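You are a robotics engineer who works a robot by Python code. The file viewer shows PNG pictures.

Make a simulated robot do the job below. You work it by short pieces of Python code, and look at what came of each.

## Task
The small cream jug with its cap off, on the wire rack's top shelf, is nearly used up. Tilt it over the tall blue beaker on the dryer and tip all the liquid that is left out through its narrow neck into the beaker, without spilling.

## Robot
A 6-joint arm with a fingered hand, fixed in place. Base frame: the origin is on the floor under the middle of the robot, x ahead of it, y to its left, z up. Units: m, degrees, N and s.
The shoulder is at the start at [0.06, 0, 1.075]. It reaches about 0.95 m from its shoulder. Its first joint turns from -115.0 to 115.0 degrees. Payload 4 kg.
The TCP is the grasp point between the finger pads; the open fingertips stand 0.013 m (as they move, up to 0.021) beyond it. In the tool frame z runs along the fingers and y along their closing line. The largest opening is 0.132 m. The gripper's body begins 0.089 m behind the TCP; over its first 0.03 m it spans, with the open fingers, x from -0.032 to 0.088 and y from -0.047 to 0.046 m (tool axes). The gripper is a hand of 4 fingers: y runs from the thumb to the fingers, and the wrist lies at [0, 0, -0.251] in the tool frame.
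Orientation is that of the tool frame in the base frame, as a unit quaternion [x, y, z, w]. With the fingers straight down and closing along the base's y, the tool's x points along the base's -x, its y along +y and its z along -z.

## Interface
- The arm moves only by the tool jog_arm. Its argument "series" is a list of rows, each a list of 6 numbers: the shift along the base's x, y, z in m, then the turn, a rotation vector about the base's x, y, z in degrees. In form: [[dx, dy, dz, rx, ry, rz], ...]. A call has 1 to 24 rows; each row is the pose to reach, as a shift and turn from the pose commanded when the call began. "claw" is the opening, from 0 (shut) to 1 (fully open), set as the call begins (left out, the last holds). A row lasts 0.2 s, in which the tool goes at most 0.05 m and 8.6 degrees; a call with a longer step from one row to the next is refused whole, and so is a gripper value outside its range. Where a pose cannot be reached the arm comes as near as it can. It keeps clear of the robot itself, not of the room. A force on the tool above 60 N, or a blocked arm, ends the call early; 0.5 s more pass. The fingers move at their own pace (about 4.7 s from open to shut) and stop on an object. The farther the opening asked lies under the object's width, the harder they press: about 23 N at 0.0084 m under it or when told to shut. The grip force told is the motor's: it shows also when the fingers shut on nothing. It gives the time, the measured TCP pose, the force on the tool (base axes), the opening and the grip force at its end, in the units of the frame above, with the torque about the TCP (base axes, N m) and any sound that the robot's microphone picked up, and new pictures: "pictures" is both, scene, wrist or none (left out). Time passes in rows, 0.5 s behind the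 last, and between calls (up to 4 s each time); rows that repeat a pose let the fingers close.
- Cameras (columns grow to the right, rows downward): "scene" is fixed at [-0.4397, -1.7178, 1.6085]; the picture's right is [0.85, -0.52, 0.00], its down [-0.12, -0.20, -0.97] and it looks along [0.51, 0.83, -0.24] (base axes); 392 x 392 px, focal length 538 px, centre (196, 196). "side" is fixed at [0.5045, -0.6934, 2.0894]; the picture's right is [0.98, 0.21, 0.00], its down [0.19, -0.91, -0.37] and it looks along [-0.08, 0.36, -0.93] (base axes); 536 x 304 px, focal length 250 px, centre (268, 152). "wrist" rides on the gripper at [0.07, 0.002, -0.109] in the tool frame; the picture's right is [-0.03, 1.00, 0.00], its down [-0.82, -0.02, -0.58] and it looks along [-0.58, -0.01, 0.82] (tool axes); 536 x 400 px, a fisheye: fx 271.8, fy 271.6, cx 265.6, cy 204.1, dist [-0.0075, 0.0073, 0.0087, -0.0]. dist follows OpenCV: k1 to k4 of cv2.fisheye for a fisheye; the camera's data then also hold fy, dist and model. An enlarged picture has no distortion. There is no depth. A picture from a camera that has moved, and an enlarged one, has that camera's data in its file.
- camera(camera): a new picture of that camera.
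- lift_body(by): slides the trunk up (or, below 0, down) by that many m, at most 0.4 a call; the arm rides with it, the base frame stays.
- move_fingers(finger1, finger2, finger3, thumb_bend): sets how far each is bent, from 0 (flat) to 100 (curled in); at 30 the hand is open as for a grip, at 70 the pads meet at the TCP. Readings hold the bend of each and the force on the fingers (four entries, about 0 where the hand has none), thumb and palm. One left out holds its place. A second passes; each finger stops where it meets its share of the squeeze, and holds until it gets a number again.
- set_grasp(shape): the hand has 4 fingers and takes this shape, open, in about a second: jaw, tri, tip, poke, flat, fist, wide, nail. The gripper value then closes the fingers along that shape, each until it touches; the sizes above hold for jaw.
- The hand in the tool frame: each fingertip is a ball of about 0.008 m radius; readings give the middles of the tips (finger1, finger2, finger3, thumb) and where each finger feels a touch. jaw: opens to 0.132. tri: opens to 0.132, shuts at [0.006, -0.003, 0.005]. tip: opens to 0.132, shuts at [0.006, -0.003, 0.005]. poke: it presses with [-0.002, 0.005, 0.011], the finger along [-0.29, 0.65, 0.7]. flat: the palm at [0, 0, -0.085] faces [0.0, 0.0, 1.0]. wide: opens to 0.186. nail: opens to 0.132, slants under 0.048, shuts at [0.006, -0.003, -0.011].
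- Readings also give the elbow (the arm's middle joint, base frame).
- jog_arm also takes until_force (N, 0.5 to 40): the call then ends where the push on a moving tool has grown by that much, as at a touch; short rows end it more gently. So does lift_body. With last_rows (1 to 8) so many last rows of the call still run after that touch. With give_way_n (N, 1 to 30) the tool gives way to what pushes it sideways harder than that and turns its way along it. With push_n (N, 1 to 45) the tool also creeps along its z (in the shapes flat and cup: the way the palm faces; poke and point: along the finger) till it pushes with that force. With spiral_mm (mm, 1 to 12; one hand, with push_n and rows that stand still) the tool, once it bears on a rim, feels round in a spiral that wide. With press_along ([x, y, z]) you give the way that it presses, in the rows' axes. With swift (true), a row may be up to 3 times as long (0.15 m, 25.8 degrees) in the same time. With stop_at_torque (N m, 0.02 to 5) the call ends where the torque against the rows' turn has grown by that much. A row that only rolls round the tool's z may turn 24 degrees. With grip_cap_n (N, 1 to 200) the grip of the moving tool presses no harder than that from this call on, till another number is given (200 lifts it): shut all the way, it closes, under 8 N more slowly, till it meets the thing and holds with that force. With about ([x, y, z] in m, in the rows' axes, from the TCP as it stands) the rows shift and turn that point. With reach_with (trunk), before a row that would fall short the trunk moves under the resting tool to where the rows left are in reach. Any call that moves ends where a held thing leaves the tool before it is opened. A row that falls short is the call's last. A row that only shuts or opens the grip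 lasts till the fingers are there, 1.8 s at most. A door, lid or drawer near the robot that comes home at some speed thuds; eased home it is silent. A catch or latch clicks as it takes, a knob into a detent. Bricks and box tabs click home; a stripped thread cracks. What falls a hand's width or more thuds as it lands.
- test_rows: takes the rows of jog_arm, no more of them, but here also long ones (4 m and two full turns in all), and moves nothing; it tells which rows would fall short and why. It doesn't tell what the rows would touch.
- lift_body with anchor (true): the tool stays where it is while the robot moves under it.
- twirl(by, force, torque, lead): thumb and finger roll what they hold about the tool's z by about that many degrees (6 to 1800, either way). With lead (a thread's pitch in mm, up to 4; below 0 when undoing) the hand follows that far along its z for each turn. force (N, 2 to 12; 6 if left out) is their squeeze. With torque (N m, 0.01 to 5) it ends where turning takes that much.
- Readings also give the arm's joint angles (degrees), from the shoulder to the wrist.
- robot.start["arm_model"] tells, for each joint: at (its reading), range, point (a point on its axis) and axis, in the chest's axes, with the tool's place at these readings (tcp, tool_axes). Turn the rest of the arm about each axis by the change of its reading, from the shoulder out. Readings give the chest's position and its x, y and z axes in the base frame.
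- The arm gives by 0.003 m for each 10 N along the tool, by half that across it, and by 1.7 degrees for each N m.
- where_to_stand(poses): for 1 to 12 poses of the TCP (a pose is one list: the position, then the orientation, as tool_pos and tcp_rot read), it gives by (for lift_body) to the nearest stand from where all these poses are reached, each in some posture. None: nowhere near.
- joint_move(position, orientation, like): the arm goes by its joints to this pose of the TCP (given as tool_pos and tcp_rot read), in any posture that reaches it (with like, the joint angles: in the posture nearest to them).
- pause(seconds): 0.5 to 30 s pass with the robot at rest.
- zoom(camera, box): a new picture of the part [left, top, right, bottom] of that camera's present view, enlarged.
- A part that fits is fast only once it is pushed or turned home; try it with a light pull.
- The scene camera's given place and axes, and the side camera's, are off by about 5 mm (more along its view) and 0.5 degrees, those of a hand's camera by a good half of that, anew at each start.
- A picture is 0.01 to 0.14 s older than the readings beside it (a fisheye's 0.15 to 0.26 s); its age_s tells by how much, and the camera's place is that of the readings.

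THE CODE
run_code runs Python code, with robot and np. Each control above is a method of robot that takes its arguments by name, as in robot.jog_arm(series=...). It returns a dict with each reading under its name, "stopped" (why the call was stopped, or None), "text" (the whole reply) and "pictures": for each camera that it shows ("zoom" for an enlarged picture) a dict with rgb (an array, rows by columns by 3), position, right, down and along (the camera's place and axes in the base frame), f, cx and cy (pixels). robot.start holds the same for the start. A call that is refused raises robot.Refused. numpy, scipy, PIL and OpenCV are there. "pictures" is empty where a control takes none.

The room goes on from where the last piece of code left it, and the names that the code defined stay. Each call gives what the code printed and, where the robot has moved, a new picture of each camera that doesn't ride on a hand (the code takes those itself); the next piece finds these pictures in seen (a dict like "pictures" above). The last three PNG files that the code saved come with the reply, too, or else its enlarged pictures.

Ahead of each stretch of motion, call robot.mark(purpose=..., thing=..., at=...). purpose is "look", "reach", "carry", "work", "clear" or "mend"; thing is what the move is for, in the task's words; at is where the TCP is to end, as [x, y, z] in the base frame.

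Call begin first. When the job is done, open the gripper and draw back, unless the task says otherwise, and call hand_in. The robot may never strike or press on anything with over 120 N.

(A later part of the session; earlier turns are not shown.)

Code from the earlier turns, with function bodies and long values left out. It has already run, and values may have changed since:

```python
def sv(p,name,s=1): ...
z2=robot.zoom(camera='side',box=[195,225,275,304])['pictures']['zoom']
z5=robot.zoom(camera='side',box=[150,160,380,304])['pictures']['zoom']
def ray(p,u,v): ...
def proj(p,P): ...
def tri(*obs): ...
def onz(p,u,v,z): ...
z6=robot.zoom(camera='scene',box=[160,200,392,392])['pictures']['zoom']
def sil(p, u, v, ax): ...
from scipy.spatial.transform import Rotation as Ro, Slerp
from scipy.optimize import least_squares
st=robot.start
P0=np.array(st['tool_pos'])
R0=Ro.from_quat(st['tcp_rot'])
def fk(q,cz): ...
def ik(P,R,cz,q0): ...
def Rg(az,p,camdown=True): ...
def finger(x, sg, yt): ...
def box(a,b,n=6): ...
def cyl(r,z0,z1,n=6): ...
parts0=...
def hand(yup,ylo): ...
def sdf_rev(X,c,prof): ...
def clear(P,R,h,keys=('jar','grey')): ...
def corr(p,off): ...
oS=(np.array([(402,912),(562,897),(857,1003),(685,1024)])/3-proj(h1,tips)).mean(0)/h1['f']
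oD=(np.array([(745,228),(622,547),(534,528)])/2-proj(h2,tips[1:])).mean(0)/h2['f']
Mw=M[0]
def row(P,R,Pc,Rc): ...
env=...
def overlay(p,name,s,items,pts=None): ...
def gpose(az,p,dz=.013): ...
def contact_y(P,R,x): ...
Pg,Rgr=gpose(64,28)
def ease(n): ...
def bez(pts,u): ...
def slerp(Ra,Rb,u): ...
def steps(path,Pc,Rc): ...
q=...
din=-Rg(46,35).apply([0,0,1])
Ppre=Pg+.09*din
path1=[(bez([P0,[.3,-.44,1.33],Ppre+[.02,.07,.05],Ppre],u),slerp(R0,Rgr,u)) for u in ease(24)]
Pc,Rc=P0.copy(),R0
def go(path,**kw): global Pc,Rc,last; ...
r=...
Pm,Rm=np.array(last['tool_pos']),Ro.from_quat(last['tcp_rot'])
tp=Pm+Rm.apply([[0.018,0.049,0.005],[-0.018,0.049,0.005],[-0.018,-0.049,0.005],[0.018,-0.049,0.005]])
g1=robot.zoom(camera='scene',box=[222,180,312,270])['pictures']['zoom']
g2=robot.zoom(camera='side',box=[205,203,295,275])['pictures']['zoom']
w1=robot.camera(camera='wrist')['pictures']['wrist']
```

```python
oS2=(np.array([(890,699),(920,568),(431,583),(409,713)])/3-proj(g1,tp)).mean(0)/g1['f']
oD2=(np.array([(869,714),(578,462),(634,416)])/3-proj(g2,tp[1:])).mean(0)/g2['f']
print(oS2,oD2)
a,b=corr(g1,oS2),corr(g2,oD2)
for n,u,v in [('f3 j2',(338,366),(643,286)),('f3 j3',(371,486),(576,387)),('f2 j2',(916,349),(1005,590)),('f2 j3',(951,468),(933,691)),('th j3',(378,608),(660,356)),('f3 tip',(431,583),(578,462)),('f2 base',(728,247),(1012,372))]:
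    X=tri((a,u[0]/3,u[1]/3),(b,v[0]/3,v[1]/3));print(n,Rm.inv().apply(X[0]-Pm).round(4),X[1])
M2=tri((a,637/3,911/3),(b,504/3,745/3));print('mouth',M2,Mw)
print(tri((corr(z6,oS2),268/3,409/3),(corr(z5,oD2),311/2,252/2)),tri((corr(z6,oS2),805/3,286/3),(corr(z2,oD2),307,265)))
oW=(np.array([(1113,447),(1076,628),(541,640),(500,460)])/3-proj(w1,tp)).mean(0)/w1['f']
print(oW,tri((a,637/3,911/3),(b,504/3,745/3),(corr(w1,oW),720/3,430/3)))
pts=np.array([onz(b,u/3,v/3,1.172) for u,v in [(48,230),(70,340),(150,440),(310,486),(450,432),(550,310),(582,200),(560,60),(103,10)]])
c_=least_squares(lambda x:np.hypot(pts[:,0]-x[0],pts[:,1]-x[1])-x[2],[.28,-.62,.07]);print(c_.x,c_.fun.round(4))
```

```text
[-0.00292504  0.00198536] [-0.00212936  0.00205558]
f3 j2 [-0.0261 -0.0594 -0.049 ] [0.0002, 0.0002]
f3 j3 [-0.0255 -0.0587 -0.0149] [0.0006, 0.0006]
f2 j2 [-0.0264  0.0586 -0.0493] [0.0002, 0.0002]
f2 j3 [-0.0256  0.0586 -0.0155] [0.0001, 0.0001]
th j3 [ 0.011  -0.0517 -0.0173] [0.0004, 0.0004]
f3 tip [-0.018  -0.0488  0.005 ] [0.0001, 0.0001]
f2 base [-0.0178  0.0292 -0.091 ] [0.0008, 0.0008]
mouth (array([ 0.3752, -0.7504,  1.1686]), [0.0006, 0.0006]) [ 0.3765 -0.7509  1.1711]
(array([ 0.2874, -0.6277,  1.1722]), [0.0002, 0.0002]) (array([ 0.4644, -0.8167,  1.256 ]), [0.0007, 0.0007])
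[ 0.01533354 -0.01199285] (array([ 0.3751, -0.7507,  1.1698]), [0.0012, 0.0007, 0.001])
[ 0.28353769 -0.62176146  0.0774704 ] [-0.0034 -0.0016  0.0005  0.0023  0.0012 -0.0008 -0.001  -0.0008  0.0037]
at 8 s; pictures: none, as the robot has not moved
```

```python
def onplane_tool(p,u,v,x):
    o,d=ray(p,u,v);o=Rm.inv().apply(o-Pm);d=Rm.inv().apply(d);return (o+d*(x-o[0])/d[0]).round(4)
print('thumb j2',onplane_tool(a,309/3,520/3,.018),onplane_tool(corr(w1,oW),268/3,668/3,.018),onplane_tool(b,712/3,228/3,.018))
print('lid r',[round(float(np.linalg.norm(onz(b,u/3,v/3,1.172)[:2]-[.2874,-.6277])),4) for u,v in [(48,230),(150,440),(310,486),(450,432),(550,310),(582,200),(560,80)]])
J=np.array([.3752,-.7505]);ZM=1.169
jugp=[(0,ZM-.185),(.043,ZM-.185),(.0475,ZM-.175),(.0475,ZM-.076),(.0407,ZM-.0485),(.022,ZM-.026),(.022,ZM),(0,ZM)]
env['jug']=(J,jugp)
env['jar']=(np.array([.2874,-.6277]),[(0,.984),(.072,.984),(.086,1.007),(.0925,1.062),(.089,1.117),(.070,1.148),(.0755,1.149),(.0755,1.1725),(0,1.1725)])
env['grey']=(np.array([.4648,-.8168]),[(0,.984),(.053,.984),(.053,1.142),(.045,1.185),(.025,1.215),(.0265,1.256),(0,1.256)])
def finger(x,sg,yt):
    th=(x>0 and sg<0)
    y2=np.interp(yt,[.008,.03,.049,.074],[.045,.052,.056,.057] if th else [.049,.056,.059,.059])
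    y3=np.interp(yt,[.008,.03,.049,.074],[.02,.037,.052,.069] if th else [.027,.045,.0586,.070])
    pts=np.array([[x,.029,-.091],[x,y2,-.049],[x,y3,-.017 if th else -.015],[x,yt,.005]]);pts[:,1]*=sg
    rad=[.0105,.0098,.009,.008];u=np.linspace(0,1,7)[:,None]
    A=np.c_[pts,rad]
    return np.concatenate([A[i]*(1-u)+A[i+1]*u for i in range(3)])
FX=[(.018,1),(-.018,1),(-.018,-1),(.018,-1)];FN=['f1','f2','f3','th']
def hand4(ys):
    d=dict(parts0)
    for n,(x,sg),y in zip(FN,FX,ys): d[n]=finger(x,sg,y)
    return d
def contacts(P,R):
    o=[];ys=np.arange(.08,0,-.00025)
    for x,sg in FX:
        X=P+R.apply(np.c_[np.full(len(ys),x),sg*ys,np.full(len(ys),.005)])
        d=sdf_rev(X,*env['jug'])-.008;i=np.argmax(d<0);o.append((ys[i],X[i,2]-ZM))
    return np.array(o)
def gp(az,p,roll,dl,dz):
    R=Rg(az,p)*Ro.from_euler('z',roll,degrees=True)
    return np.r_[J,ZM-dz-.018*np.cos(np.radians(p))]-R.apply([0,-dl,.005]),R
res=[]
for p in (10,15,20,25,30,35,40):
  for roll in (-8,0,8):
    for dl in (.008,.012,.016):
        for az in np.arange(58,90,1.):
            P,R=gp(az,p,roll,dl,.012);W=P-R.apply([0,0,.251]);re=np.linalg.norm(W-[.06,0,1.265])
            if re<.686:break
        c=contacts(P,R);cl=clear(P,R,hand4(c[:,0]+[.003,.005,.005,.003]))
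        print(p,roll,dl,az,c[:,0].round(3),c[:,1].round(3),cl)
```

```text
thumb j2 [ 0.018  -0.0601 -0.0503] [ 0.018  -0.0623 -0.0474] [ 0.018  -0.0605 -0.0519]
lid r [0.0758, 0.0737, 0.073, 0.0717, 0.0717, 0.0739, 0.0752]
10 -8 0.008 65.0 [0.045 0.019 0.04  0.051] [-0.055 -0.016 -0.008 -0.041] {'jar': (-0.0037, 'th'), 'grey': (0.001, 'f1')}
10 -8 0.012 66.0 [0.041 0.015 0.044 0.055] [-0.055 -0.016 -0.008 -0.041] {'jar': (-0.0015, 'th'), 'grey': (0.0014, 'f1')}
10 -8 0.016 67.0 [0.037 0.011 0.048 0.059] [-0.055 -0.016 -0.008 -0.041] {'jar': (0.0007, 'th'), 'grey': (0.0019, 'f1')}
10 0 0.008 65.0 [0.04  0.022 0.038 0.056] [-0.047 -0.012 -0.012 -0.047] {'jar': (-0.006, 'th'), 'grey': (0.0014, 'f1')}
10 0 0.012 66.0 [0.036 0.018 0.042 0.06 ] [-0.047 -0.012 -0.012 -0.047] {'jar': (-0.0034, 'th'), 'grey': (0.0017, 'f1')}
10 0 0.016 67.0 [0.032 0.014 0.046 0.064] [-0.047 -0.012 -0.012 -0.047] {'jar': (-0.0011, 'th'), 'grey': (0.002, 'f1')}
10 8 0.008 65.0 [0.035 0.024 0.035 0.061] [-0.041 -0.008 -0.016 -0.055] {'jar': (-0.0075, 'th'), 'grey': (0.0029, 'f1')}
10 8 0.012 66.0 [0.031 0.02  0.039 0.065] [-0.041 -0.008 -0.016 -0.055] {'jar': (-0.0052, 'th'), 'grey': (0.003, 'f1')}
10 8 0.016 67.0 [0.027 0.016 0.043 0.069] [-0.041 -0.008 -0.016 -0.055] {'jar': (-0.0033, 'th'), 'grey': (0.0033, 'f1')}
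15 -8 0.008 65.0 [0.045 0.019 0.04  0.05 ] [-0.054 -0.016 -0.008 -0.041] {'jar': (-0.001, 'th'), 'grey': (0.0024, 'f1')}
15 -8 0.012 66.0 [0.041 0.015 0.044 0.054] [-0.054 -0.016 -0.008 -0.041] {'jar': (0.0012, 'th'), 'grey': (0.0029, 'f1')}
15 -8 0.016 66.0 [0.037 0.011 0.048 0.058] [-0.054 -0.016 -0.008 -0.041] {'jar': (0.0041, 'th'), 'grey': (0.0027, 'f1')}
15 0 0.008 65.0 [0.04  0.021 0.037 0.056] [-0.047 -0.012 -0.012 -0.047] {'jar': (-0.0033, 'th'), 'grey': (0.0023, 'f1')}
15 0 0.012 66.0 [0.036 0.017 0.041 0.06 ] [-0.047 -0.012 -0.012 -0.047] {'jar': (-0.001, 'th'), 'grey': (0.0027, 'f1')}
15 0 0.016 67.0 [0.032 0.013 0.045 0.064] [-0.047 -0.012 -0.012 -0.047] {'jar': (0.0011, 'th'), 'grey': (0.003, 'f1')}
15 8 0.008 65.0 [0.034 0.024 0.035 0.061] [-0.041 -0.008 -0.016 -0.054] {'jar': (-0.0053, 'th'), 'grey': (0.0035, 'f1')}
15 8 0.012 66.0 [0.03  0.02  0.039 0.065] [-0.041 -0.008 -0.016 -0.054] {'jar': (-0.0034, 'th'), 'grey': (0.0037, 'f1')}
15 8 0.016 67.0 [0.026 0.016 0.043 0.069] [-0.041 -0.008 -0.016 -0.054] {'jar': (-0.0018, 'th'), 'grey': (0.004, 'f1')}
20 -8 0.008 65.0 [0.044 0.019 0.04  0.05 ] [-0.052 -0.016 -0.008 -0.04 ] {'jar': (-0.0016, 'th'), 'grey': (0.0041, 'f1')}
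20 -8 0.012 66.0 [0.04  0.015 0.044 0.054] [-0.052 -0.016 -0.008 -0.04 ] {'jar': (0.0013, 'th'), 'grey': (0.0046, 'f1')}
20 -8 0.016 67.0 [0.036 0.011 0.048 0.058] [-0.052 -0.016 -0.008 -0.04 ] {'jar': (0.0043, 'th'), 'grey': (0.0051, 'f1')}
20 0 0.008 65.0 [0.04  0.021 0.037 0.056] [-0.046 -0.012 -0.012 -0.046] {'jar': (-0.0006, 'th'), 'grey': (0.0034, 'f1')}
20 0 0.012 66.0 [0.036 0.017 0.041 0.06 ] [-0.046 -0.012 -0.012 -0.046] {'jar': (0.0015, 'th'), 'grey': (0.0038, 'f1')}
20 0 0.016 67.0 [0.032 0.013 0.045 0.064] [-0.046 -0.012 -0.012 -0.046] {'jar': (0.0033, 'th'), 'grey': (0.0041, 'f1')}
20 8 0.008 65.0 [0.034 0.024 0.035 0.06 ] [-0.04  -0.008 -0.016 -0.052] {'jar': (-0.0031, 'th'), 'grey': (0.0043, 'f1')}
20 8 0.012 66.0 [0.03  0.02  0.039 0.064] [-0.04  -0.008 -0.016 -0.052] {'jar': (-0.0015, 'th'), 'grey': (0.0044, 'f1')}
20 8 0.016 67.0 [0.026 0.016 0.043 0.068] [-0.04  -0.008 -0.016 -0.052] {'jar': (-0.0003, 'th'), 'grey': (0.0047, 'f1')}
25 -8 0.008 66.0 [0.043 0.019 0.039 0.049] [-0.051 -0.016 -0.008 -0.039] {'jar': (-0.0021, 'th'), 'grey': (0.0063, 'f1')}
25 -8 0.012 67.0 [0.039 0.015 0.043 0.053] [-0.051 -0.016 -0.008 -0.039] {'jar': (0.0008, 'th'), 'grey': (0.007, 'f1')}
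25 -8 0.016 68.0 [0.035 0.011 0.047 0.057] [-0.051 -0.016 -0.008 -0.039] {'jar': (0.0037, 'th'), 'grey': (0.0076, 'f1')}
25 0 0.008 66.0 [0.039 0.021 0.037 0.055] [-0.045 -0.012 -0.012 -0.045] {'jar': (-0.0009, 'th'), 'grey': (0.0054, 'f1')}
25 0 0.012 67.0 [0.035 0.017 0.041 0.059] [-0.045 -0.012 -0.012 -0.045] {'jar': (0.002, 'th'), 'grey': (0.0058, 'f1')}
25 0 0.016 68.0 [0.031 0.013 0.045 0.063] [-0.045 -0.012 -0.012 -0.045] {'jar': (0.0049, 'th'), 'grey': (0.0062, 'f1')}
25 8 0.008 66.0 [0.033 0.023 0.035 0.059] [-0.039 -0.008 -0.016 -0.051] {'jar': (-0.0012, 'th'), 'grey': (0.0058, 'f1')}
25 8 0.012 67.0 [0.029 0.019 0.039 0.063] [-0.039 -0.008 -0.016 -0.051] {'jar': (0.0002, 'th'), 'grey': (0.006, 'f1')}
25 8 0.016 68.0 [0.025 0.015 0.043 0.067] [-0.039 -0.008 -0.016 -0.051] {'jar': (0.0012, 'th'), 'grey': (0.0063, 'f1')}
30 -8 0.008 67.0 [0.042 0.019 0.038 0.048] [-0.049 -0.015 -0.008 -0.038] {'jar': (-0.0023, 'th'), 'grey': (0.0088, 'f1')}
30 -8 0.012 68.0 [0.038 0.015 0.042 0.052] [-0.049 -0.015 -0.008 -0.038] {'jar': (0.0006, 'th'), 'grey': (0.0095, 'f1')}
30 -8 0.016 69.0 [0.034 0.011 0.046 0.056] [-0.049 -0.015 -0.008 -0.038] {'jar': (0.0035, 'th'), 'grey': (0.0102, 'f1')}
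30 0 0.008 67.0 [0.038 0.02  0.036 0.054] [-0.043 -0.012 -0.012 -0.043] {'jar': (-0.0016, 'th'), 'grey': (0.0077, 'f1')}
30 0 0.012 68.0 [0.034 0.016 0.04  0.058] [-0.043 -0.012 -0.012 -0.043] {'jar': (0.0014, 'th'), 'grey': (0.0081, 'f1')}
30 0 0.016 69.0 [0.03  0.012 0.044 0.062] [-0.043 -0.012 -0.012 -0.043] {'jar': (0.0043, 'th'), 'grey': (0.0086, 'f1')}
30 8 0.008 67.0 [0.032 0.022 0.035 0.058] [-0.038 -0.008 -0.015 -0.049] {'jar': (0.0005, 'th'), 'grey': (0.0075, 'f1')}
30 8 0.012 68.0 [0.028 0.018 0.039 0.062] [-0.038 -0.008 -0.015 -0.049] {'jar': (0.0021, 'th'), 'grey': (0.0077, 'f1')}
30 8 0.016 69.0 [0.024 0.014 0.043 0.066] [-0.038 -0.008 -0.015 -0.049] {'jar': (0.0031, 'th'), 'grey': (0.0081, 'f1')}
35 -8 0.008 69.0 [0.041 0.018 0.038 0.046] [-0.047 -0.015 -0.009 -0.037] {'jar': (-0.0027, 'th'), 'grey': (0.0116, 'f2')}
35 -8 0.012 70.0 [0.037 0.014 0.042 0.05 ] [-0.047 -0.015 -0.009 -0.037] {'jar': (0.0002, 'th'), 'grey': (0.0117, 'f2')}
35 -8 0.016 71.0 [0.033 0.01  0.046 0.054] [-0.047 -0.015 -0.009 -0.037] {'jar': (0.003, 'th'), 'grey': (0.0118, 'f2')}
35 0 0.008 69.0 [0.036 0.02  0.036 0.052] [-0.041 -0.012 -0.012 -0.041] {'jar': (-0.0025, 'th'), 'grey': (0.0111, 'f1')}
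35 0 0.012 70.0 [0.032 0.016 0.04  0.056] [-0.041 -0.012 -0.012 -0.041] {'jar': (0.0005, 'th'), 'grey': (0.0111, 'f2')}
35 0 0.016 71.0 [0.028 0.012 0.044 0.06 ] [-0.041 -0.012 -0.012 -0.041] {'jar': (0.0035, 'th'), 'grey': (0.0111, 'f2')}
35 8 0.008 69.0 [0.03  0.022 0.034 0.057] [-0.037 -0.009 -0.015 -0.047] {'jar': (-0.001, 'th'), 'grey': (0.0101, 'f1')}
35 8 0.012 71.0 [0.026 0.018 0.038 0.061] [-0.037 -0.009 -0.015 -0.047] {'jar': (0.0012, 'th'), 'grey': (0.0113, 'f1')}
35 8 0.016 72.0 [0.022 0.014 0.042 0.065] [-0.037 -0.009 -0.015 -0.047] {'jar': (0.0042, 'th'), 'grey': (0.0116, 'f2')}
40 -8 0.008 72.0 [0.04  0.018 0.037 0.045] [-0.045 -0.015 -0.009 -0.035] {'jar': (-0.0028, 'th'), 'grey': (0.0129, 'f2')}
40 -8 0.012 73.0 [0.036 0.014 0.041 0.049] [-0.045 -0.015 -0.009 -0.035] {'jar': (-0.0001, 'th'), 'grey': (0.013, 'f2')}
40 -8 0.016 74.0 [0.032 0.01  0.045 0.053] [-0.045 -0.015 -0.009 -0.035] {'jar': (0.0027, 'th'), 'grey': (0.0132, 'f2')}
40 0 0.008 72.0 [0.034 0.019 0.035 0.05 ] [-0.04  -0.012 -0.012 -0.04 ] {'jar': (-0.0033, 'th'), 'grey': (0.0121, 'f2')}
40 0 0.012 73.0 [0.03  0.015 0.039 0.054] [-0.04  -0.012 -0.012 -0.04 ] {'jar': (-0.0004, 'th'), 'grey': (0.0121, 'f2')}
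40 0 0.016 74.0 [0.026 0.011 0.043 0.058] [-0.04  -0.012 -0.012 -0.04 ] {'jar': (0.0026, 'th'), 'grey': (0.0121, 'f2')}
40 8 0.008 72.0 [0.029 0.021 0.034 0.056] [-0.035 -0.009 -0.015 -0.045] {'jar': (-0.0026, 'th'), 'grey': (0.0121, 'f2')}
40 8 0.012 74.0 [0.025 0.017 0.038 0.06 ] [-0.035 -0.009 -0.015 -0.045] {'jar': (-0.0002, 'th'), 'grey': (0.0123, 'f2')}
40 8 0.016 75.0 [0.021 0.013 0.042 0.064] [-0.035 -0.009 -0.015 -0.045] {'jar': (0.0028, 'th'), 'grey': (0.0122, 'f2')}
at 8 s; pictures: none, as the robot has not moved
```

```python
Pg,Rgr=gp(66.5,25,0,.015,.012);Pg=Pg+.0017*np.array([np.cos(np.radians(66.5)),np.sin(np.radians(66.5)),0])
robot.mark(purpose='reach',thing='small cream jug',at=[float(x) for x in Pg])
r=robot.move_fingers(finger1=52,finger2=61,finger3=45,thumb_bend=36.5);print(r['text'])
print(contacts(Pg,Rgr))
g1=robot.zoom(camera='scene',box=[222,180,312,270])['pictures']['zoom']
g2=robot.zoom(camera='side',box=[205,203,295,275])['pictures']['zoom']
w1=robot.camera(camera='wrist')['pictures']['wrist']
sv(g1,'a.png',3);sv(g2,'b.png',3);sv(w1,'c.png',2)
```

```text
clock: 9.3
tool_pos: [0.4314, -0.6877, 1.1997]
tcp_rot: [0.726, 0.455, -0.437, 0.273]
ft_force: [-0.7, 0.7, 0.3]
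mean force: [-0.2, -0.02, -0.22]
wrist_torque: [-0.03, -0.02, -0.03]
width: 0.0882
gripper_force: 0.1
shape: fingers
bend: [52.0, 60.0, 45.0, 39.0]
finger forces: [0.0, 0.1, 0.0, 0.0, 0.0, 0.1]
fingertips: [[0.0177, 0.038, 0.0043], [-0.0171, 0.0256, 0.0047], [-0.0182, -0.0488, 0.0047], [0.018, -0.0651, 0.0043]]
joint angles: [46.1, 69.5, 0.0, 36.7, -66.2, 65.1, 5.7]
elbow: [0.3212, -0.2733, 1.3618]
trunk travel left (down, up): [-0.972, 0.018]
chest position: [0.0005, 0.0007, 1.2647]
chest axes: [[1.0, 0.0, 0.0], [0.0, 1.0, 0.0], [0.0, 0.0, 1.0]]
[[ 0.03175    -0.04462708]
 [ 0.01425    -0.012     ]
 [ 0.04425    -0.012     ]
 [ 0.06175    -0.04462708]]
at 9 s; pictures: scene, side, a.png, b.png, c.png
```

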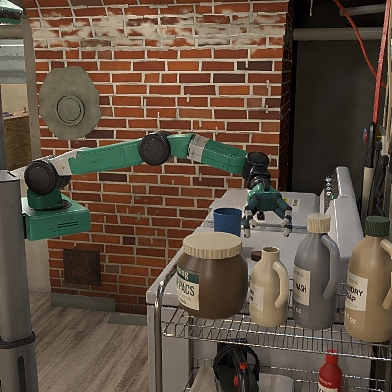

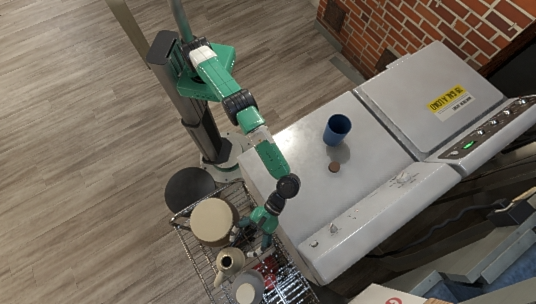

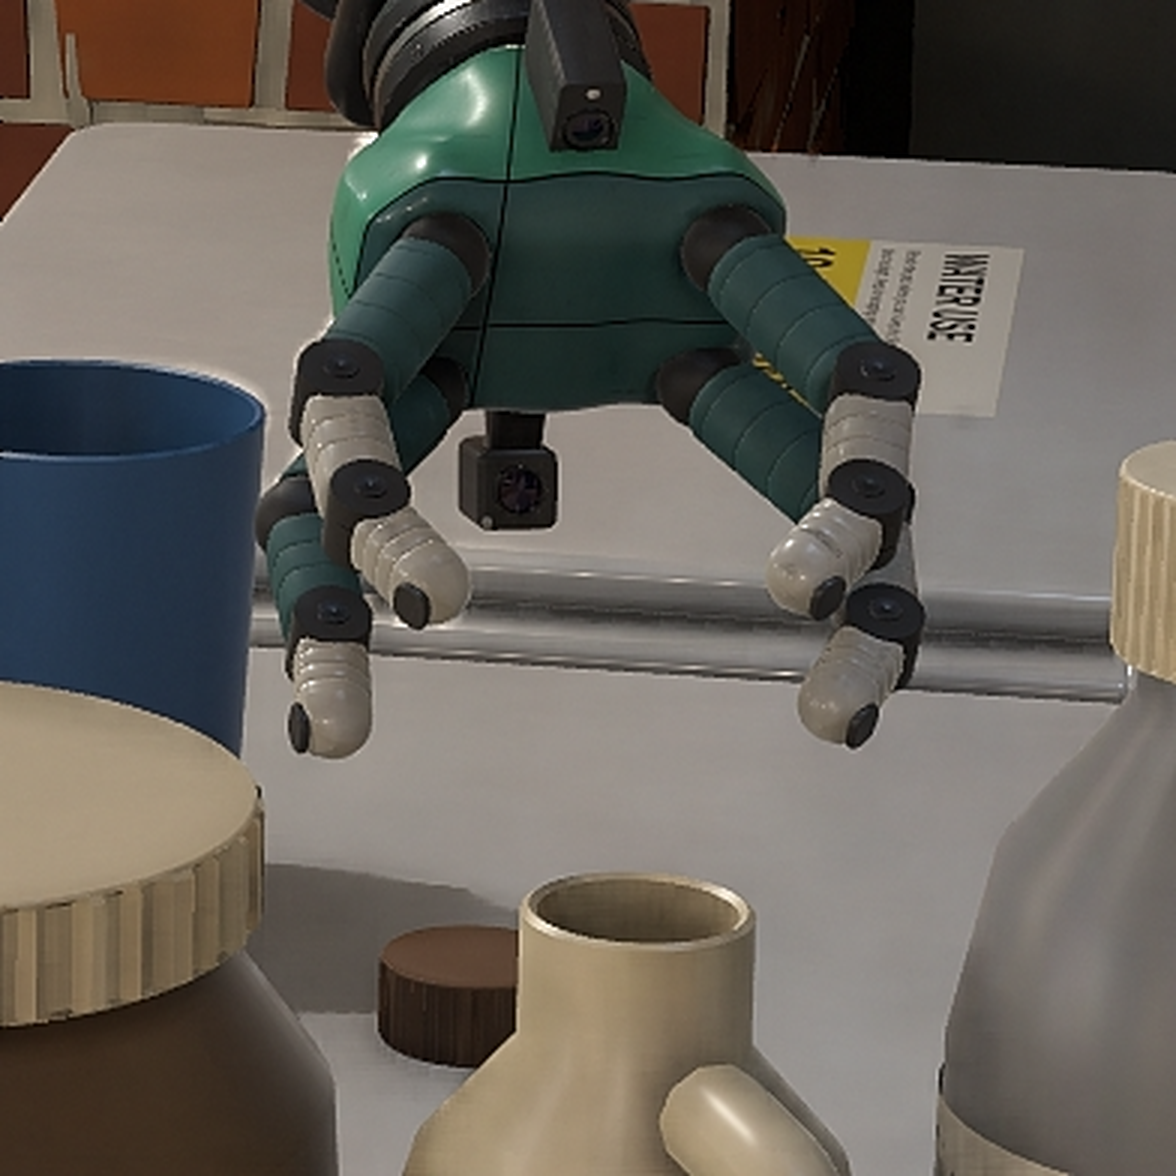

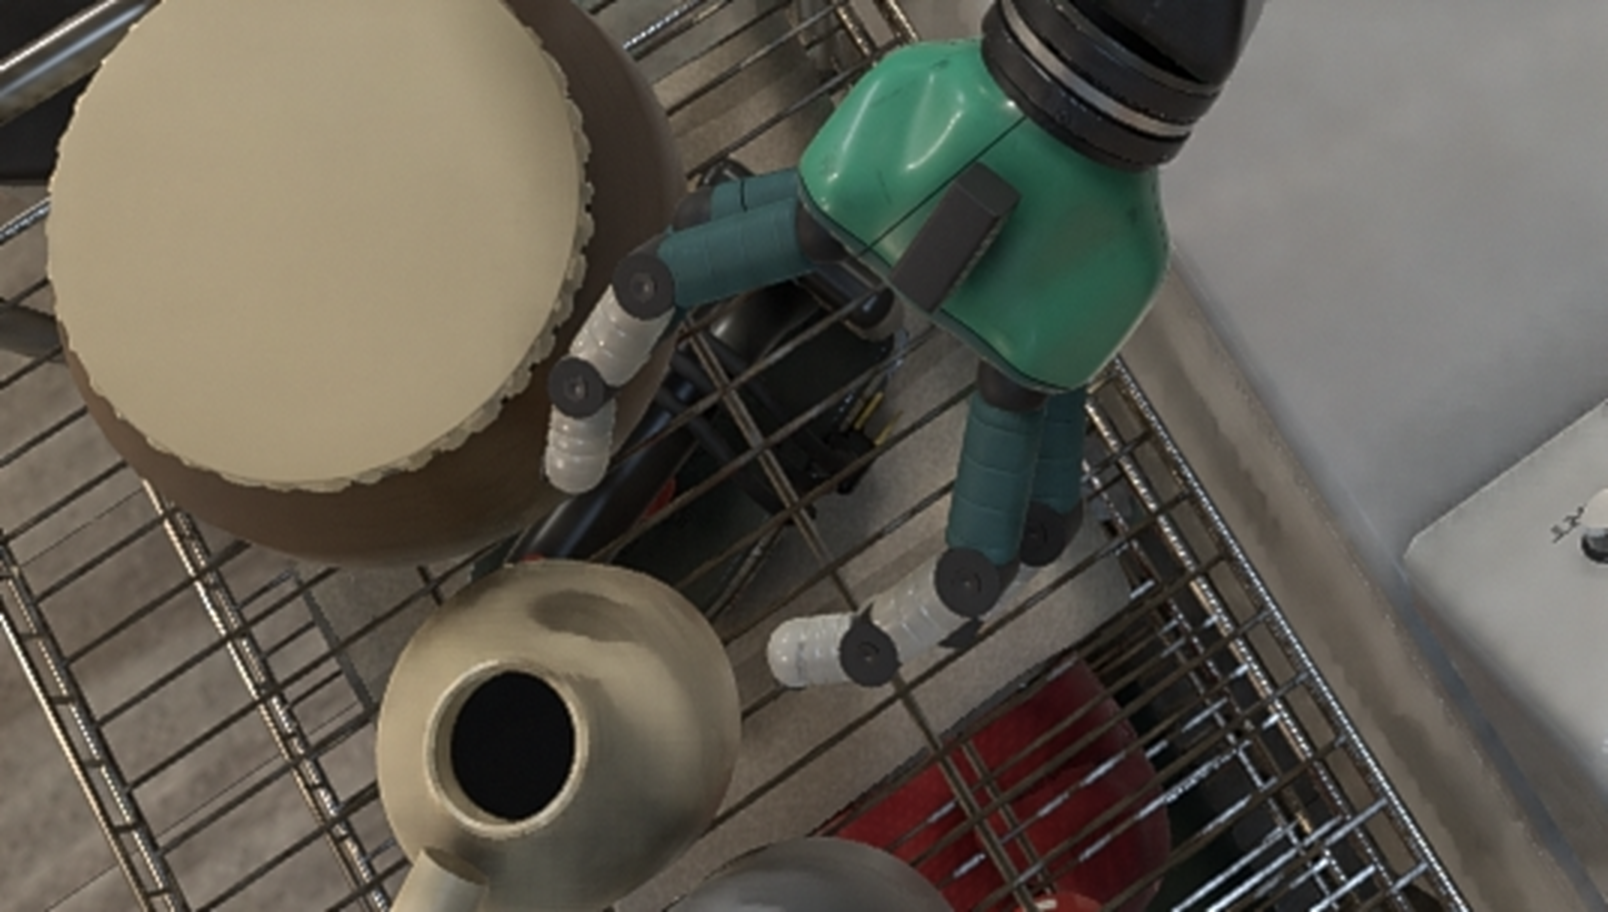

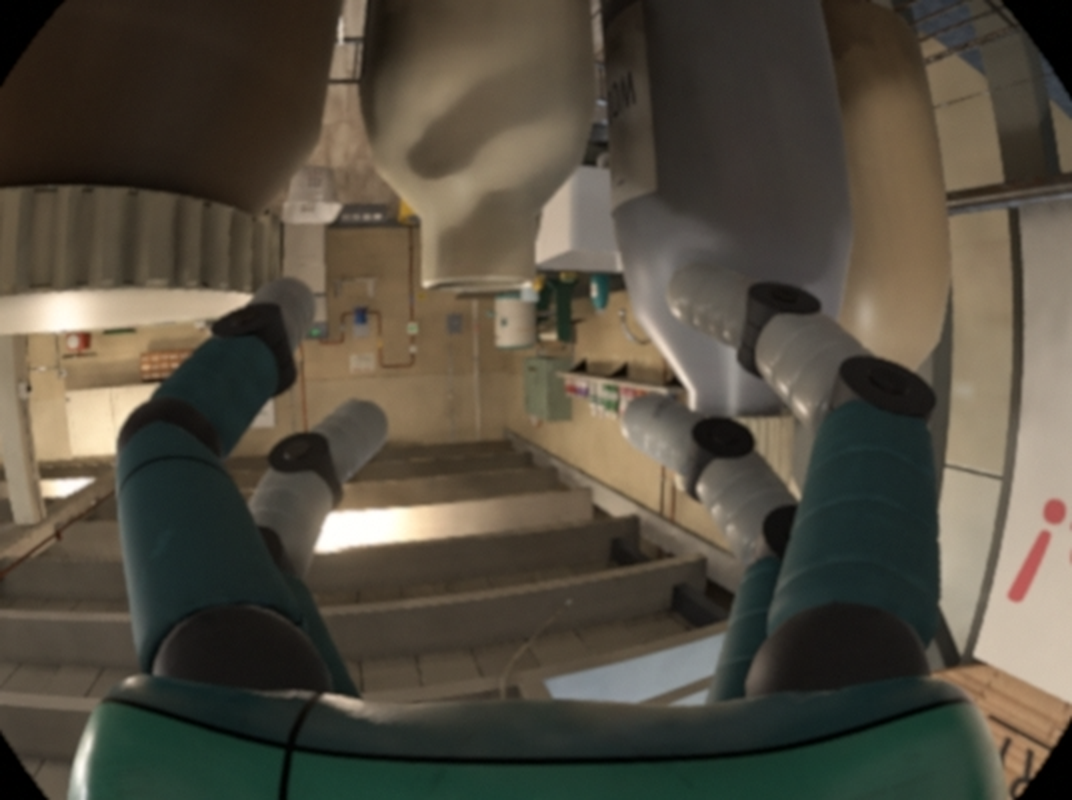

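```python
from scipy.optimize import minimize
def finger(x,sg,yt):
    th=(x>0 and sg<0)
    y2=np.interp(yt,[.008,.025,.049,.065,.074],[.045,.053,.0603,.0617,.061] if th else [.044,.0515,.059,.060,.059])
    y3=np.interp(yt,[.008,.025,.049,.065,.074],[.02,.034,.052,.0625,.069] if th else [.027,.043,.0586,.066,.070])
    pts=np.array([[x,.029,-.091],[x,y2,-.05 if th else -.047],[x,y3,-.017 if th else -.014],[x,yt,.005]]);pts[:,1]*=sg
    rad=[.0105,.0098,.009,.008];u=np.linspace(0,1,7)[:,None]
    A=np.c_[pts,rad]
    return np.concatenate([A[i]*(1-u)+A[i+1]*u for i in range(3)])
env['jar']=(np.array([.2874,-.6277]),[(0,.984),(.072,.984),(.086,1.007),(.0925,1.062),(.089,1.117),(.069,1.148),(.0748,1.149),(.0748,1.1725),(0,1.1725)])
H=hand4([.038,.024,.049,.065])
for az,p,dl,dz in [(66.5,25,.015,.012),(66,25,.015,.012),(66,25,.016,.012),(65.5,23,.015,.011),(65,22,.015,.011)]:
    P,R=gp(az,p,0,dl,dz);P=P+.0017*np.array([np.cos(np.radians(az)),np.sin(np.radians(az)),0])
    print(az,p,dl,dz,np.linalg.norm(P-R.apply([0,0,.251])-[.06,0,1.265]).round(4),clear(P,R,H,('jar','grey','jug')),ik(P,R,1.265,last['joint angles'])[0].round(0))
Pg,Rgr=gp(66,25,0,.015,.012);Pg=Pg+.0017*np.array([np.cos(np.radians(66)),np.sin(np.radians(66)),0])
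for aa,pp in [(55,30),(50,30),(45,30),(50,45),(45,45),(40,45),(50,20),(50,10)]:
    d=-Rg(aa,pp).apply([0,0,1])
    print(aa,pp,[tuple(v[0] for v in clear(bez([Pg,Pg+.05*d,Pc],s_),slerp(Rgr,Rc,s_),H,('jar','grey','jug')).values()) for s_ in (0,.1,.2,.3,.5,.7,1)])
```

```text
66.5 25 0.015 0.012 0.6873 {'jar': (0.0003, 'th'), 'grey': (0.0036, 'f1'), 'jug': (0.0029, 'th')} [ 52.  79.   0.  29. -71.  57.   6.]
66 25 0.015 0.012 0.6892 {'jar': (0.0007, 'th'), 'grey': (0.0031, 'f1'), 'jug': (0.0029, 'th')} [ 52.  80.   0.  27. -70.  58.   4.]
66 25 0.016 0.012 0.6901 {'jar': (0.0017, 'th'), 'grey': (0.0024, 'f1'), 'jug': (0.002, 'th')} [ 52.  80.   0.  25. -70.  58.   4.]
65.5 23 0.015 0.011 0.6896 {'jar': (0.0013, 'th'), 'grey': (0.0024, 'f1'), 'jug': (0.003, 'th')} [ 52.  81.   0.  26. -73.  59.   6.]
65 22 0.015 0.011 0.6909 {'jar': (0.0021, 'th'), 'grey': (0.0018, 'f1'), 'jug': (0.0028, 'th')} [ 51.  82.   0.  24. -73.  60.   6.]
55 30 [(0.0007, 0.0031, 0.0029), (0.0011, 0.0073, 0.0025), (0.0023, 0.0116, 0.0028), (0.0039, 0.0163, 0.0056), (0.0065, 0.028, 0.0182), (0.0074, 0.0412, 0.0342), (0.0123, 0.0615, 0.0599)]
50 30 [(0.0007, 0.0031, 0.0029), (0.0018, 0.0067, 0.0019), (0.0035, 0.0105, 0.0016), (0.0054, 0.015, 0.0041), (0.0083, 0.0266, 0.017), (0.009, 0.0402, 0.0334), (0.0123, 0.0615, 0.0599)]
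45 30 [(0.0007, 0.0031, 0.0029), (0.0024, 0.0061, 0.0012), (0.0047, 0.0095, 0.0004), (0.007, 0.0137, 0.0027), (0.0101, 0.0252, 0.0158), (0.0105, 0.0391, 0.0325), (0.0123, 0.0615, 0.0599)]
50 45 [(0.0007, 0.0031, 0.0029), (0.0015, 0.0061, 0.0022), (0.0029, 0.0094, 0.0017), (0.0045, 0.0134, 0.0053), (0.0073, 0.025, 0.0187), (0.0084, 0.0386, 0.0345), (0.0123, 0.0615, 0.0599)]
45 45 [(0.0007, 0.0031, 0.0029), (0.0021, 0.0056, 0.0017), (0.0038, 0.0085, 0.0007), (0.0058, 0.0123, 0.0043), (0.0088, 0.0238, 0.0178), (0.0097, 0.0377, 0.0339), (0.0123, 0.0615, 0.0599)]
40 45 [(0.0007, 0.0031, 0.0029), (0.0026, 0.0051, 0.0011), (0.0047, 0.0076, -0.0003), (0.007, 0.0111, 0.0033), (0.0102, 0.0226, 0.017), (0.0109, 0.0367, 0.0332), (0.0123, 0.0615, 0.0599)]
50 20 [(0.0007, 0.0031, 0.0029), (0.0019, 0.007, 0.0017), (0.0039, 0.0111, 0.0017), (0.0058, 0.0159, 0.0041), (0.0088, 0.0271, 0.016), (0.0092, 0.0407, 0.0323), (0.0123, 0.0615, 0.0599)]
50 10 [(0.0007, 0.0031, 0.0029), (0.002, 0.0072, 0.0017), (0.0041, 0.0115, 0.0018), (0.0061, 0.0164, 0.0045), (0.009, 0.0275, 0.0151), (0.0094, 0.0407, 0.0311), (0.0123, 0.0615, 0.0599)]
at 9 s; pictures: none, as the robot has not moved
```

```python
Pg,Rgr=gp(66,24,0,.0155,.0115);Pg=Pg+.0017*np.array([np.cos(np.radians(66)),np.sin(np.radians(66)),0])
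Pc=np.array(r['tool_pos'])   # shifts are relative: count them from the measured place
d=-Rg(52,30).apply([0,0,1])
path2=[(bez([Pc,Pg+.05*d,Pg],u),slerp(Rc,Rgr,u)) for u in ease(12)]
print(robot.test_rows(series=[[float(x) for x in row(P,R,Pc,Rc)] for P,R in path2])['text'])
robot.mark(purpose='reach',thing='small cream jug',at=[float(x) for x in Pg])
r=go(path2,until_force=4,pictures='wrist');print(r['text'])
def state(r):
    return np.array(r['tool_pos']),Ro.from_quat(r['tcp_rot'])
Pm,Rm=state(r)
print('err',Pm-Pg,(Rm*Rgr.inv()).as_rotvec(degrees=True))
tp=Pm+Rm.apply(r['fingertips'])
g1=robot.zoom(camera='scene',box=[228,215,318,305])['pictures']['zoom']
g2=robot.zoom(camera='side',box=[200,222,280,286])['pictures']['zoom']
w2=robot.camera(camera='wrist')['pictures']['wrist']
overlay(corr(g1,oS2),'a.png',3,[env['jug']],tp);overlay(corr(g2,oD2),'b.png',3,[env['jug']],tp);overlay(corr(w2,oW),'c.png',2,[env['jug']],tp)
```

```text
every row is in reach
fingertips at the last pose, as now bent (base frame): [[0.428, -0.764, 1.125], [0.41, -0.772, 1.157], [0.343, -0.742, 1.157], [0.334, -0.722, 1.124]]
clock: 13.9
tool_pos: [0.393, -0.7496, 1.1424]
tcp_rot: [0.704, 0.456, -0.458, 0.295]
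ft_force: [0.4, -0.5, -0.3]
wrist_torque: [0.03, -0.01, 0.04]
width: 0.0903
gripper_force: 0.0
shape: fingers
bend: [52.0, 61.0, 45.0, 38.0]
finger forces: [0.0, 0.0, 0.1, 0.0, 0.0, 0.1]
fingertips: [[0.0177, 0.038, 0.0043], [-0.018, 0.0232, 0.0047], [-0.0182, -0.0488, 0.0047], [0.0183, -0.0668, 0.0046]]
joint angles: [51.8, 80.2, 0.0, 26.1, -71.4, 58.7, 4.9]
elbow: [0.3014, -0.3046, 1.2927]
joints allow a turn about the tool's z of: [160.0, -180.0]
trunk travel left (down, up): [-0.972, 0.018]
chest position: [0.0006, 0.0008, 1.2647]
chest axes: [[1.0, 0.0, -0.0001], [0.0, 1.0, -0.0001], [0.0001, 0.0001, 1.0]]
err [ 0.00109073  0.00147856 -0.00068986] [ 0.0482923   0.12497304 -0.22243035]
at 14 s; pictures: scene, side, a.png, b.png, c.png
```

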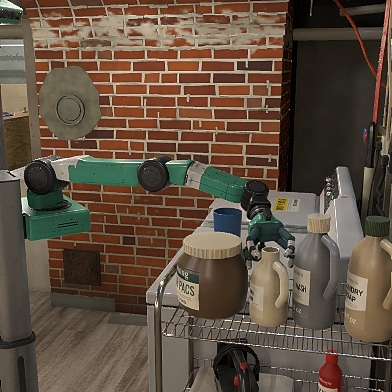

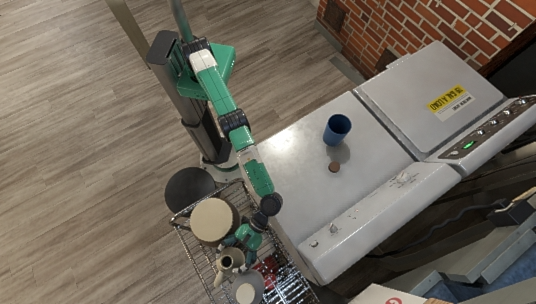

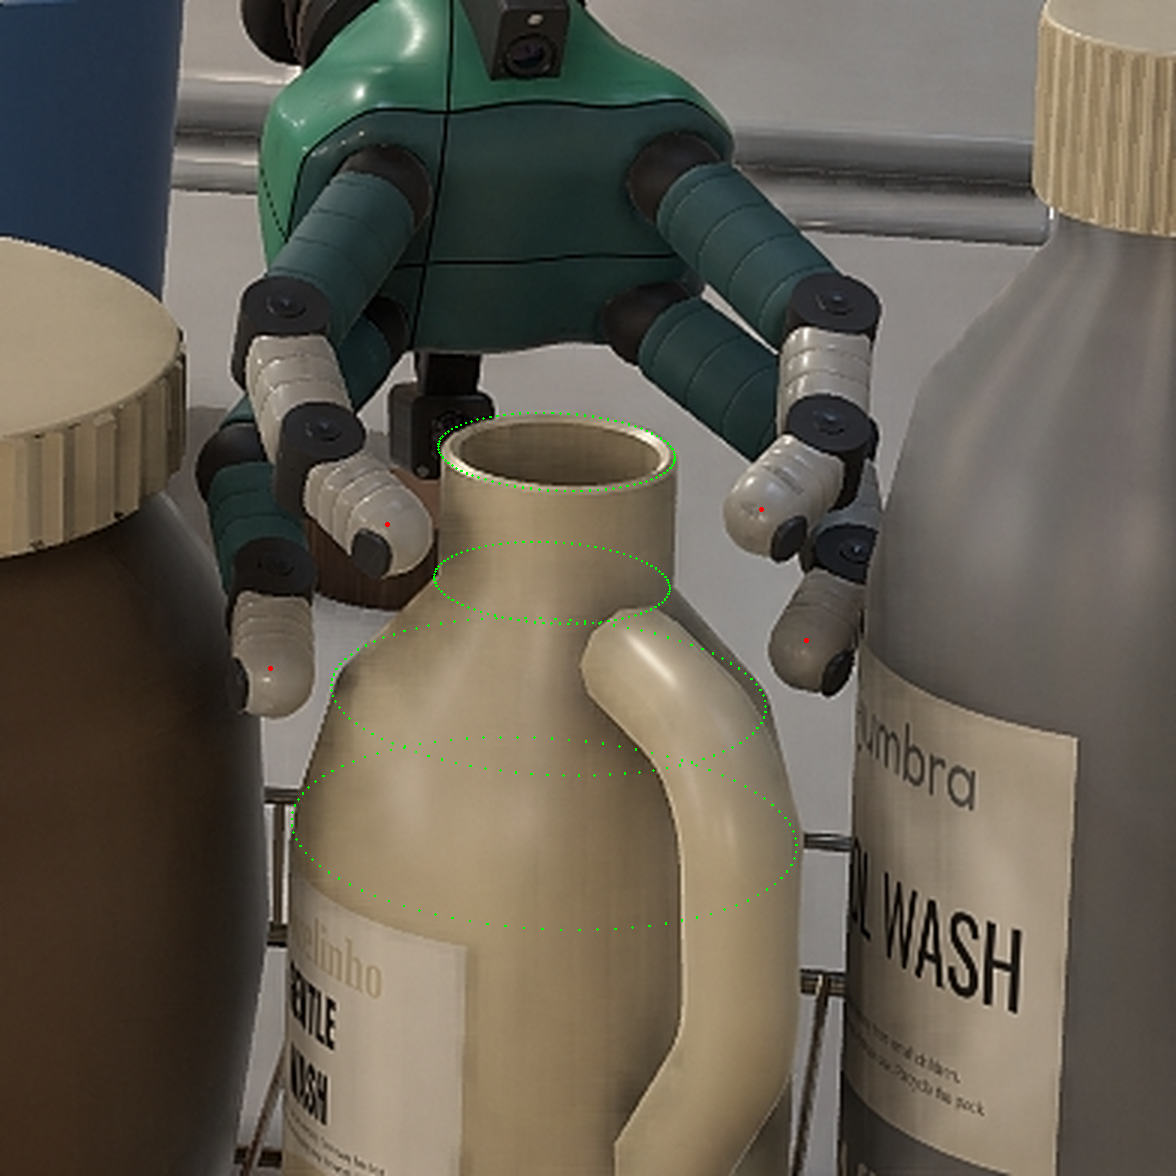

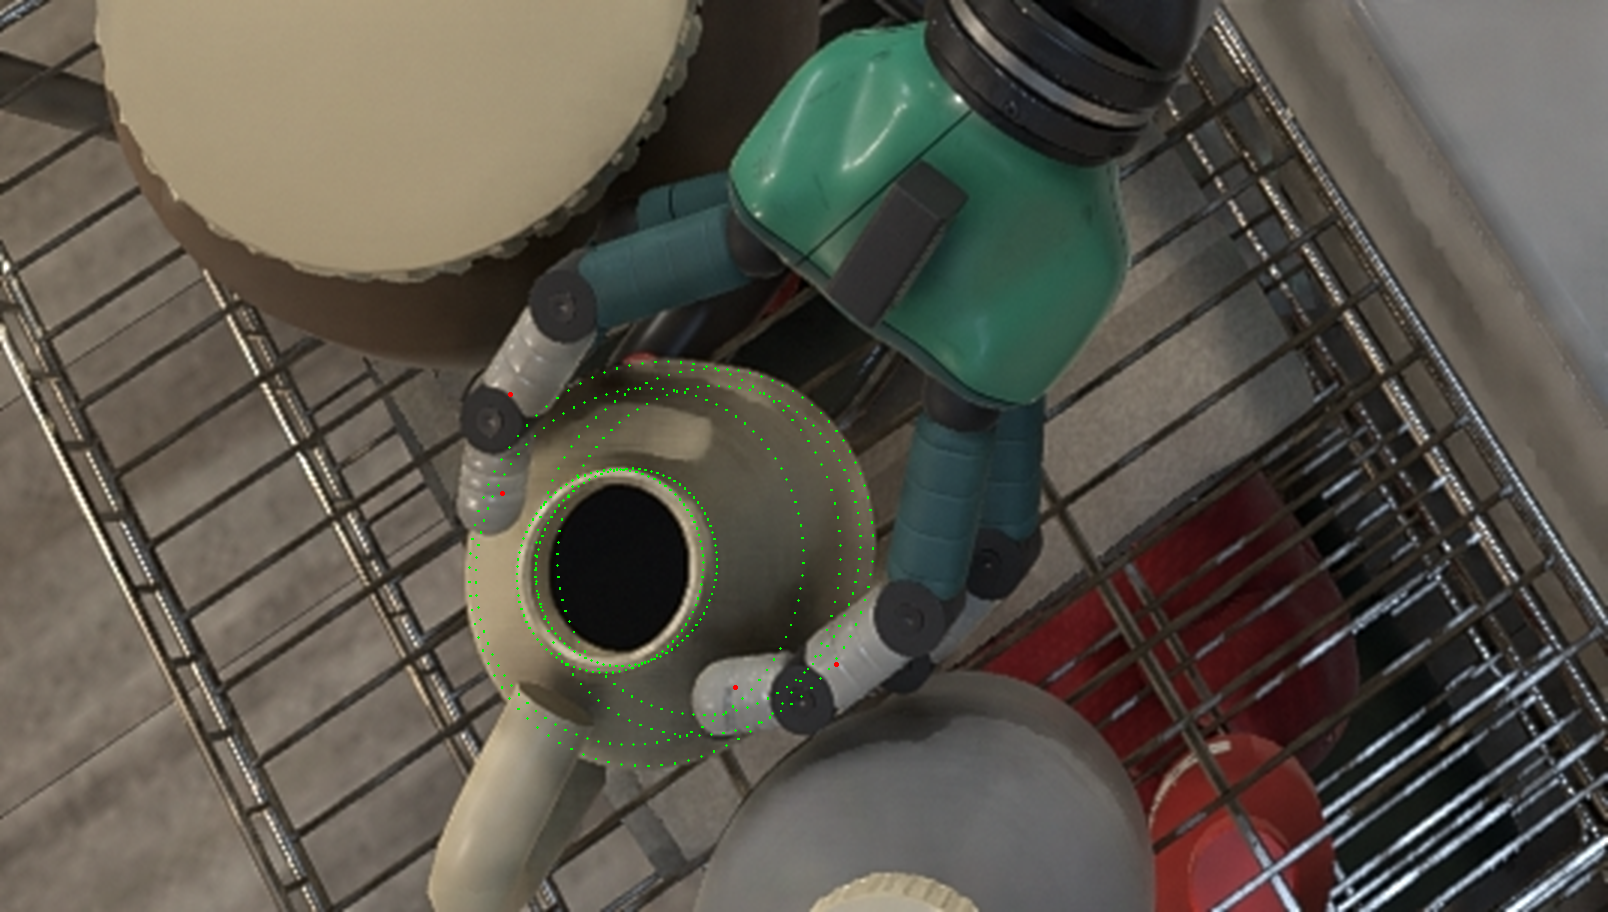

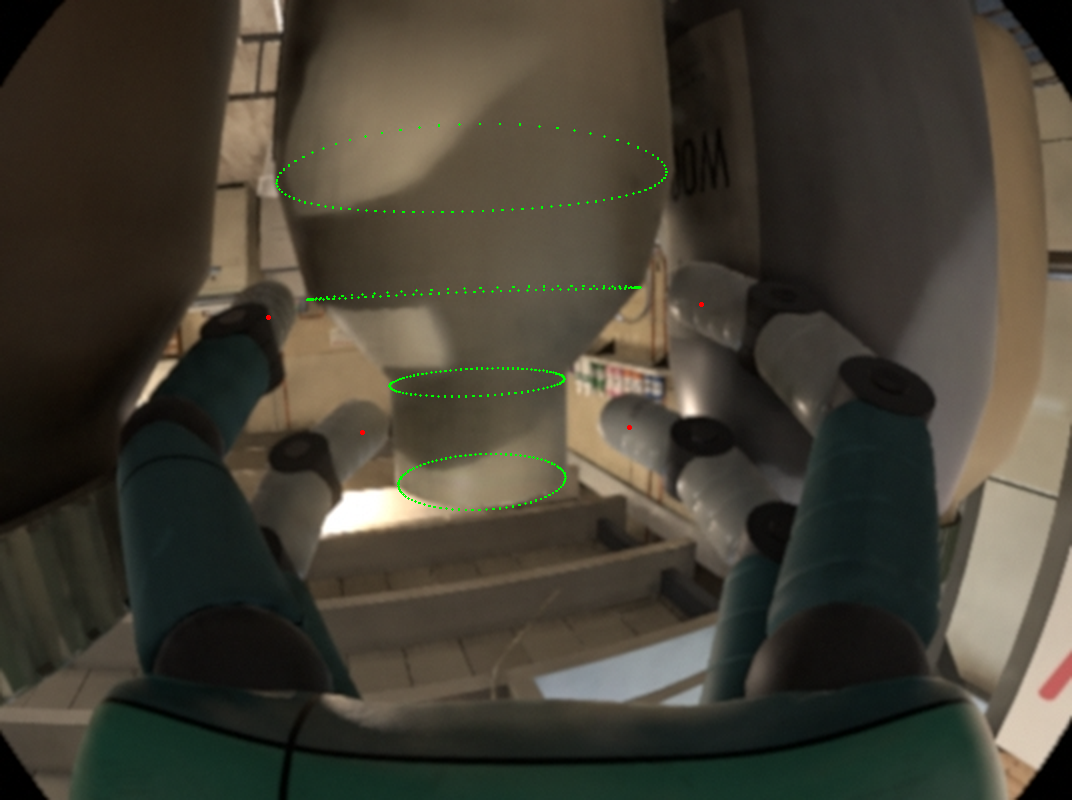

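```python
Pg_m,Rg_m=state(r);Pg_c,Rg_c=Pc.copy(),Rc
robot.mark(purpose='reach',thing='small cream jug',at=[float(x) for x in Pg])
r=robot.move_fingers(finger1=61,finger2=70,finger3=53,thumb_bend=46);print(r['text'])
def look3():
    global g1,g2,w2
    g1=robot.zoom(camera='scene',box=[218,225,328,335])['pictures']['zoom']
    g2=robot.zoom(camera='side',box=[200,222,280,286])['pictures']['zoom']
    w2=robot.camera(camera='wrist')['pictures']['wrist']
    overlay(corr(g1,oS2),'a.png',3,[env['jug']]);overlay(corr(g2,oD2),'b.png',2,[env['jug']]);overlay(corr(w2,oW),'c.png',2,[env['jug']])
look3()
```

```text
clock: 15.0
tool_pos: [0.3903, -0.7493, 1.144]
tcp_rot: [0.702, 0.458, -0.46, 0.292]
ft_force: [-1.8, 1.1, 3.7]
mean force: [-0.71, 0.56, 1.94]
wrist_torque: [0.19, 0.34, 0.01]
width: 0.0677
gripper_force: 14.1
shape: fingers
bend: [53.0, 62.0, 54.0, 48.0]
finger forces: [6.7, 6.9, 1.5, 0.0, 14.2, 0.1]
fingertips: [[0.018, 0.0348, 0.0073], [-0.018, 0.0193, 0.0087], [-0.0176, -0.0332, 0.0051], [0.0186, -0.0466, 0.0041]]
touch: [[0.0224, 0.0312, 0.0095], [-0.0172, 0.0143, 0.0057], [-0.0177, -0.0278, 0.0052], [0.0214, -0.0441, 0.0073]]
joint angles: [51.8, 80.0, 0.0, 26.2, -71.3, 58.9, 4.3]
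elbow: [0.3002, -0.3088, 1.2937]
trunk travel left (down, up): [-0.972, 0.018]
chest position: [0.0001, 0.0012, 1.2648]
chest axes: [[1.0, 0.0, 0.0004], [0.0, 1.0, -0.0004], [-0.0004, 0.0004, 1.0]]
at 15 s; pictures: scene, side, a.png, b.png, c.png
```

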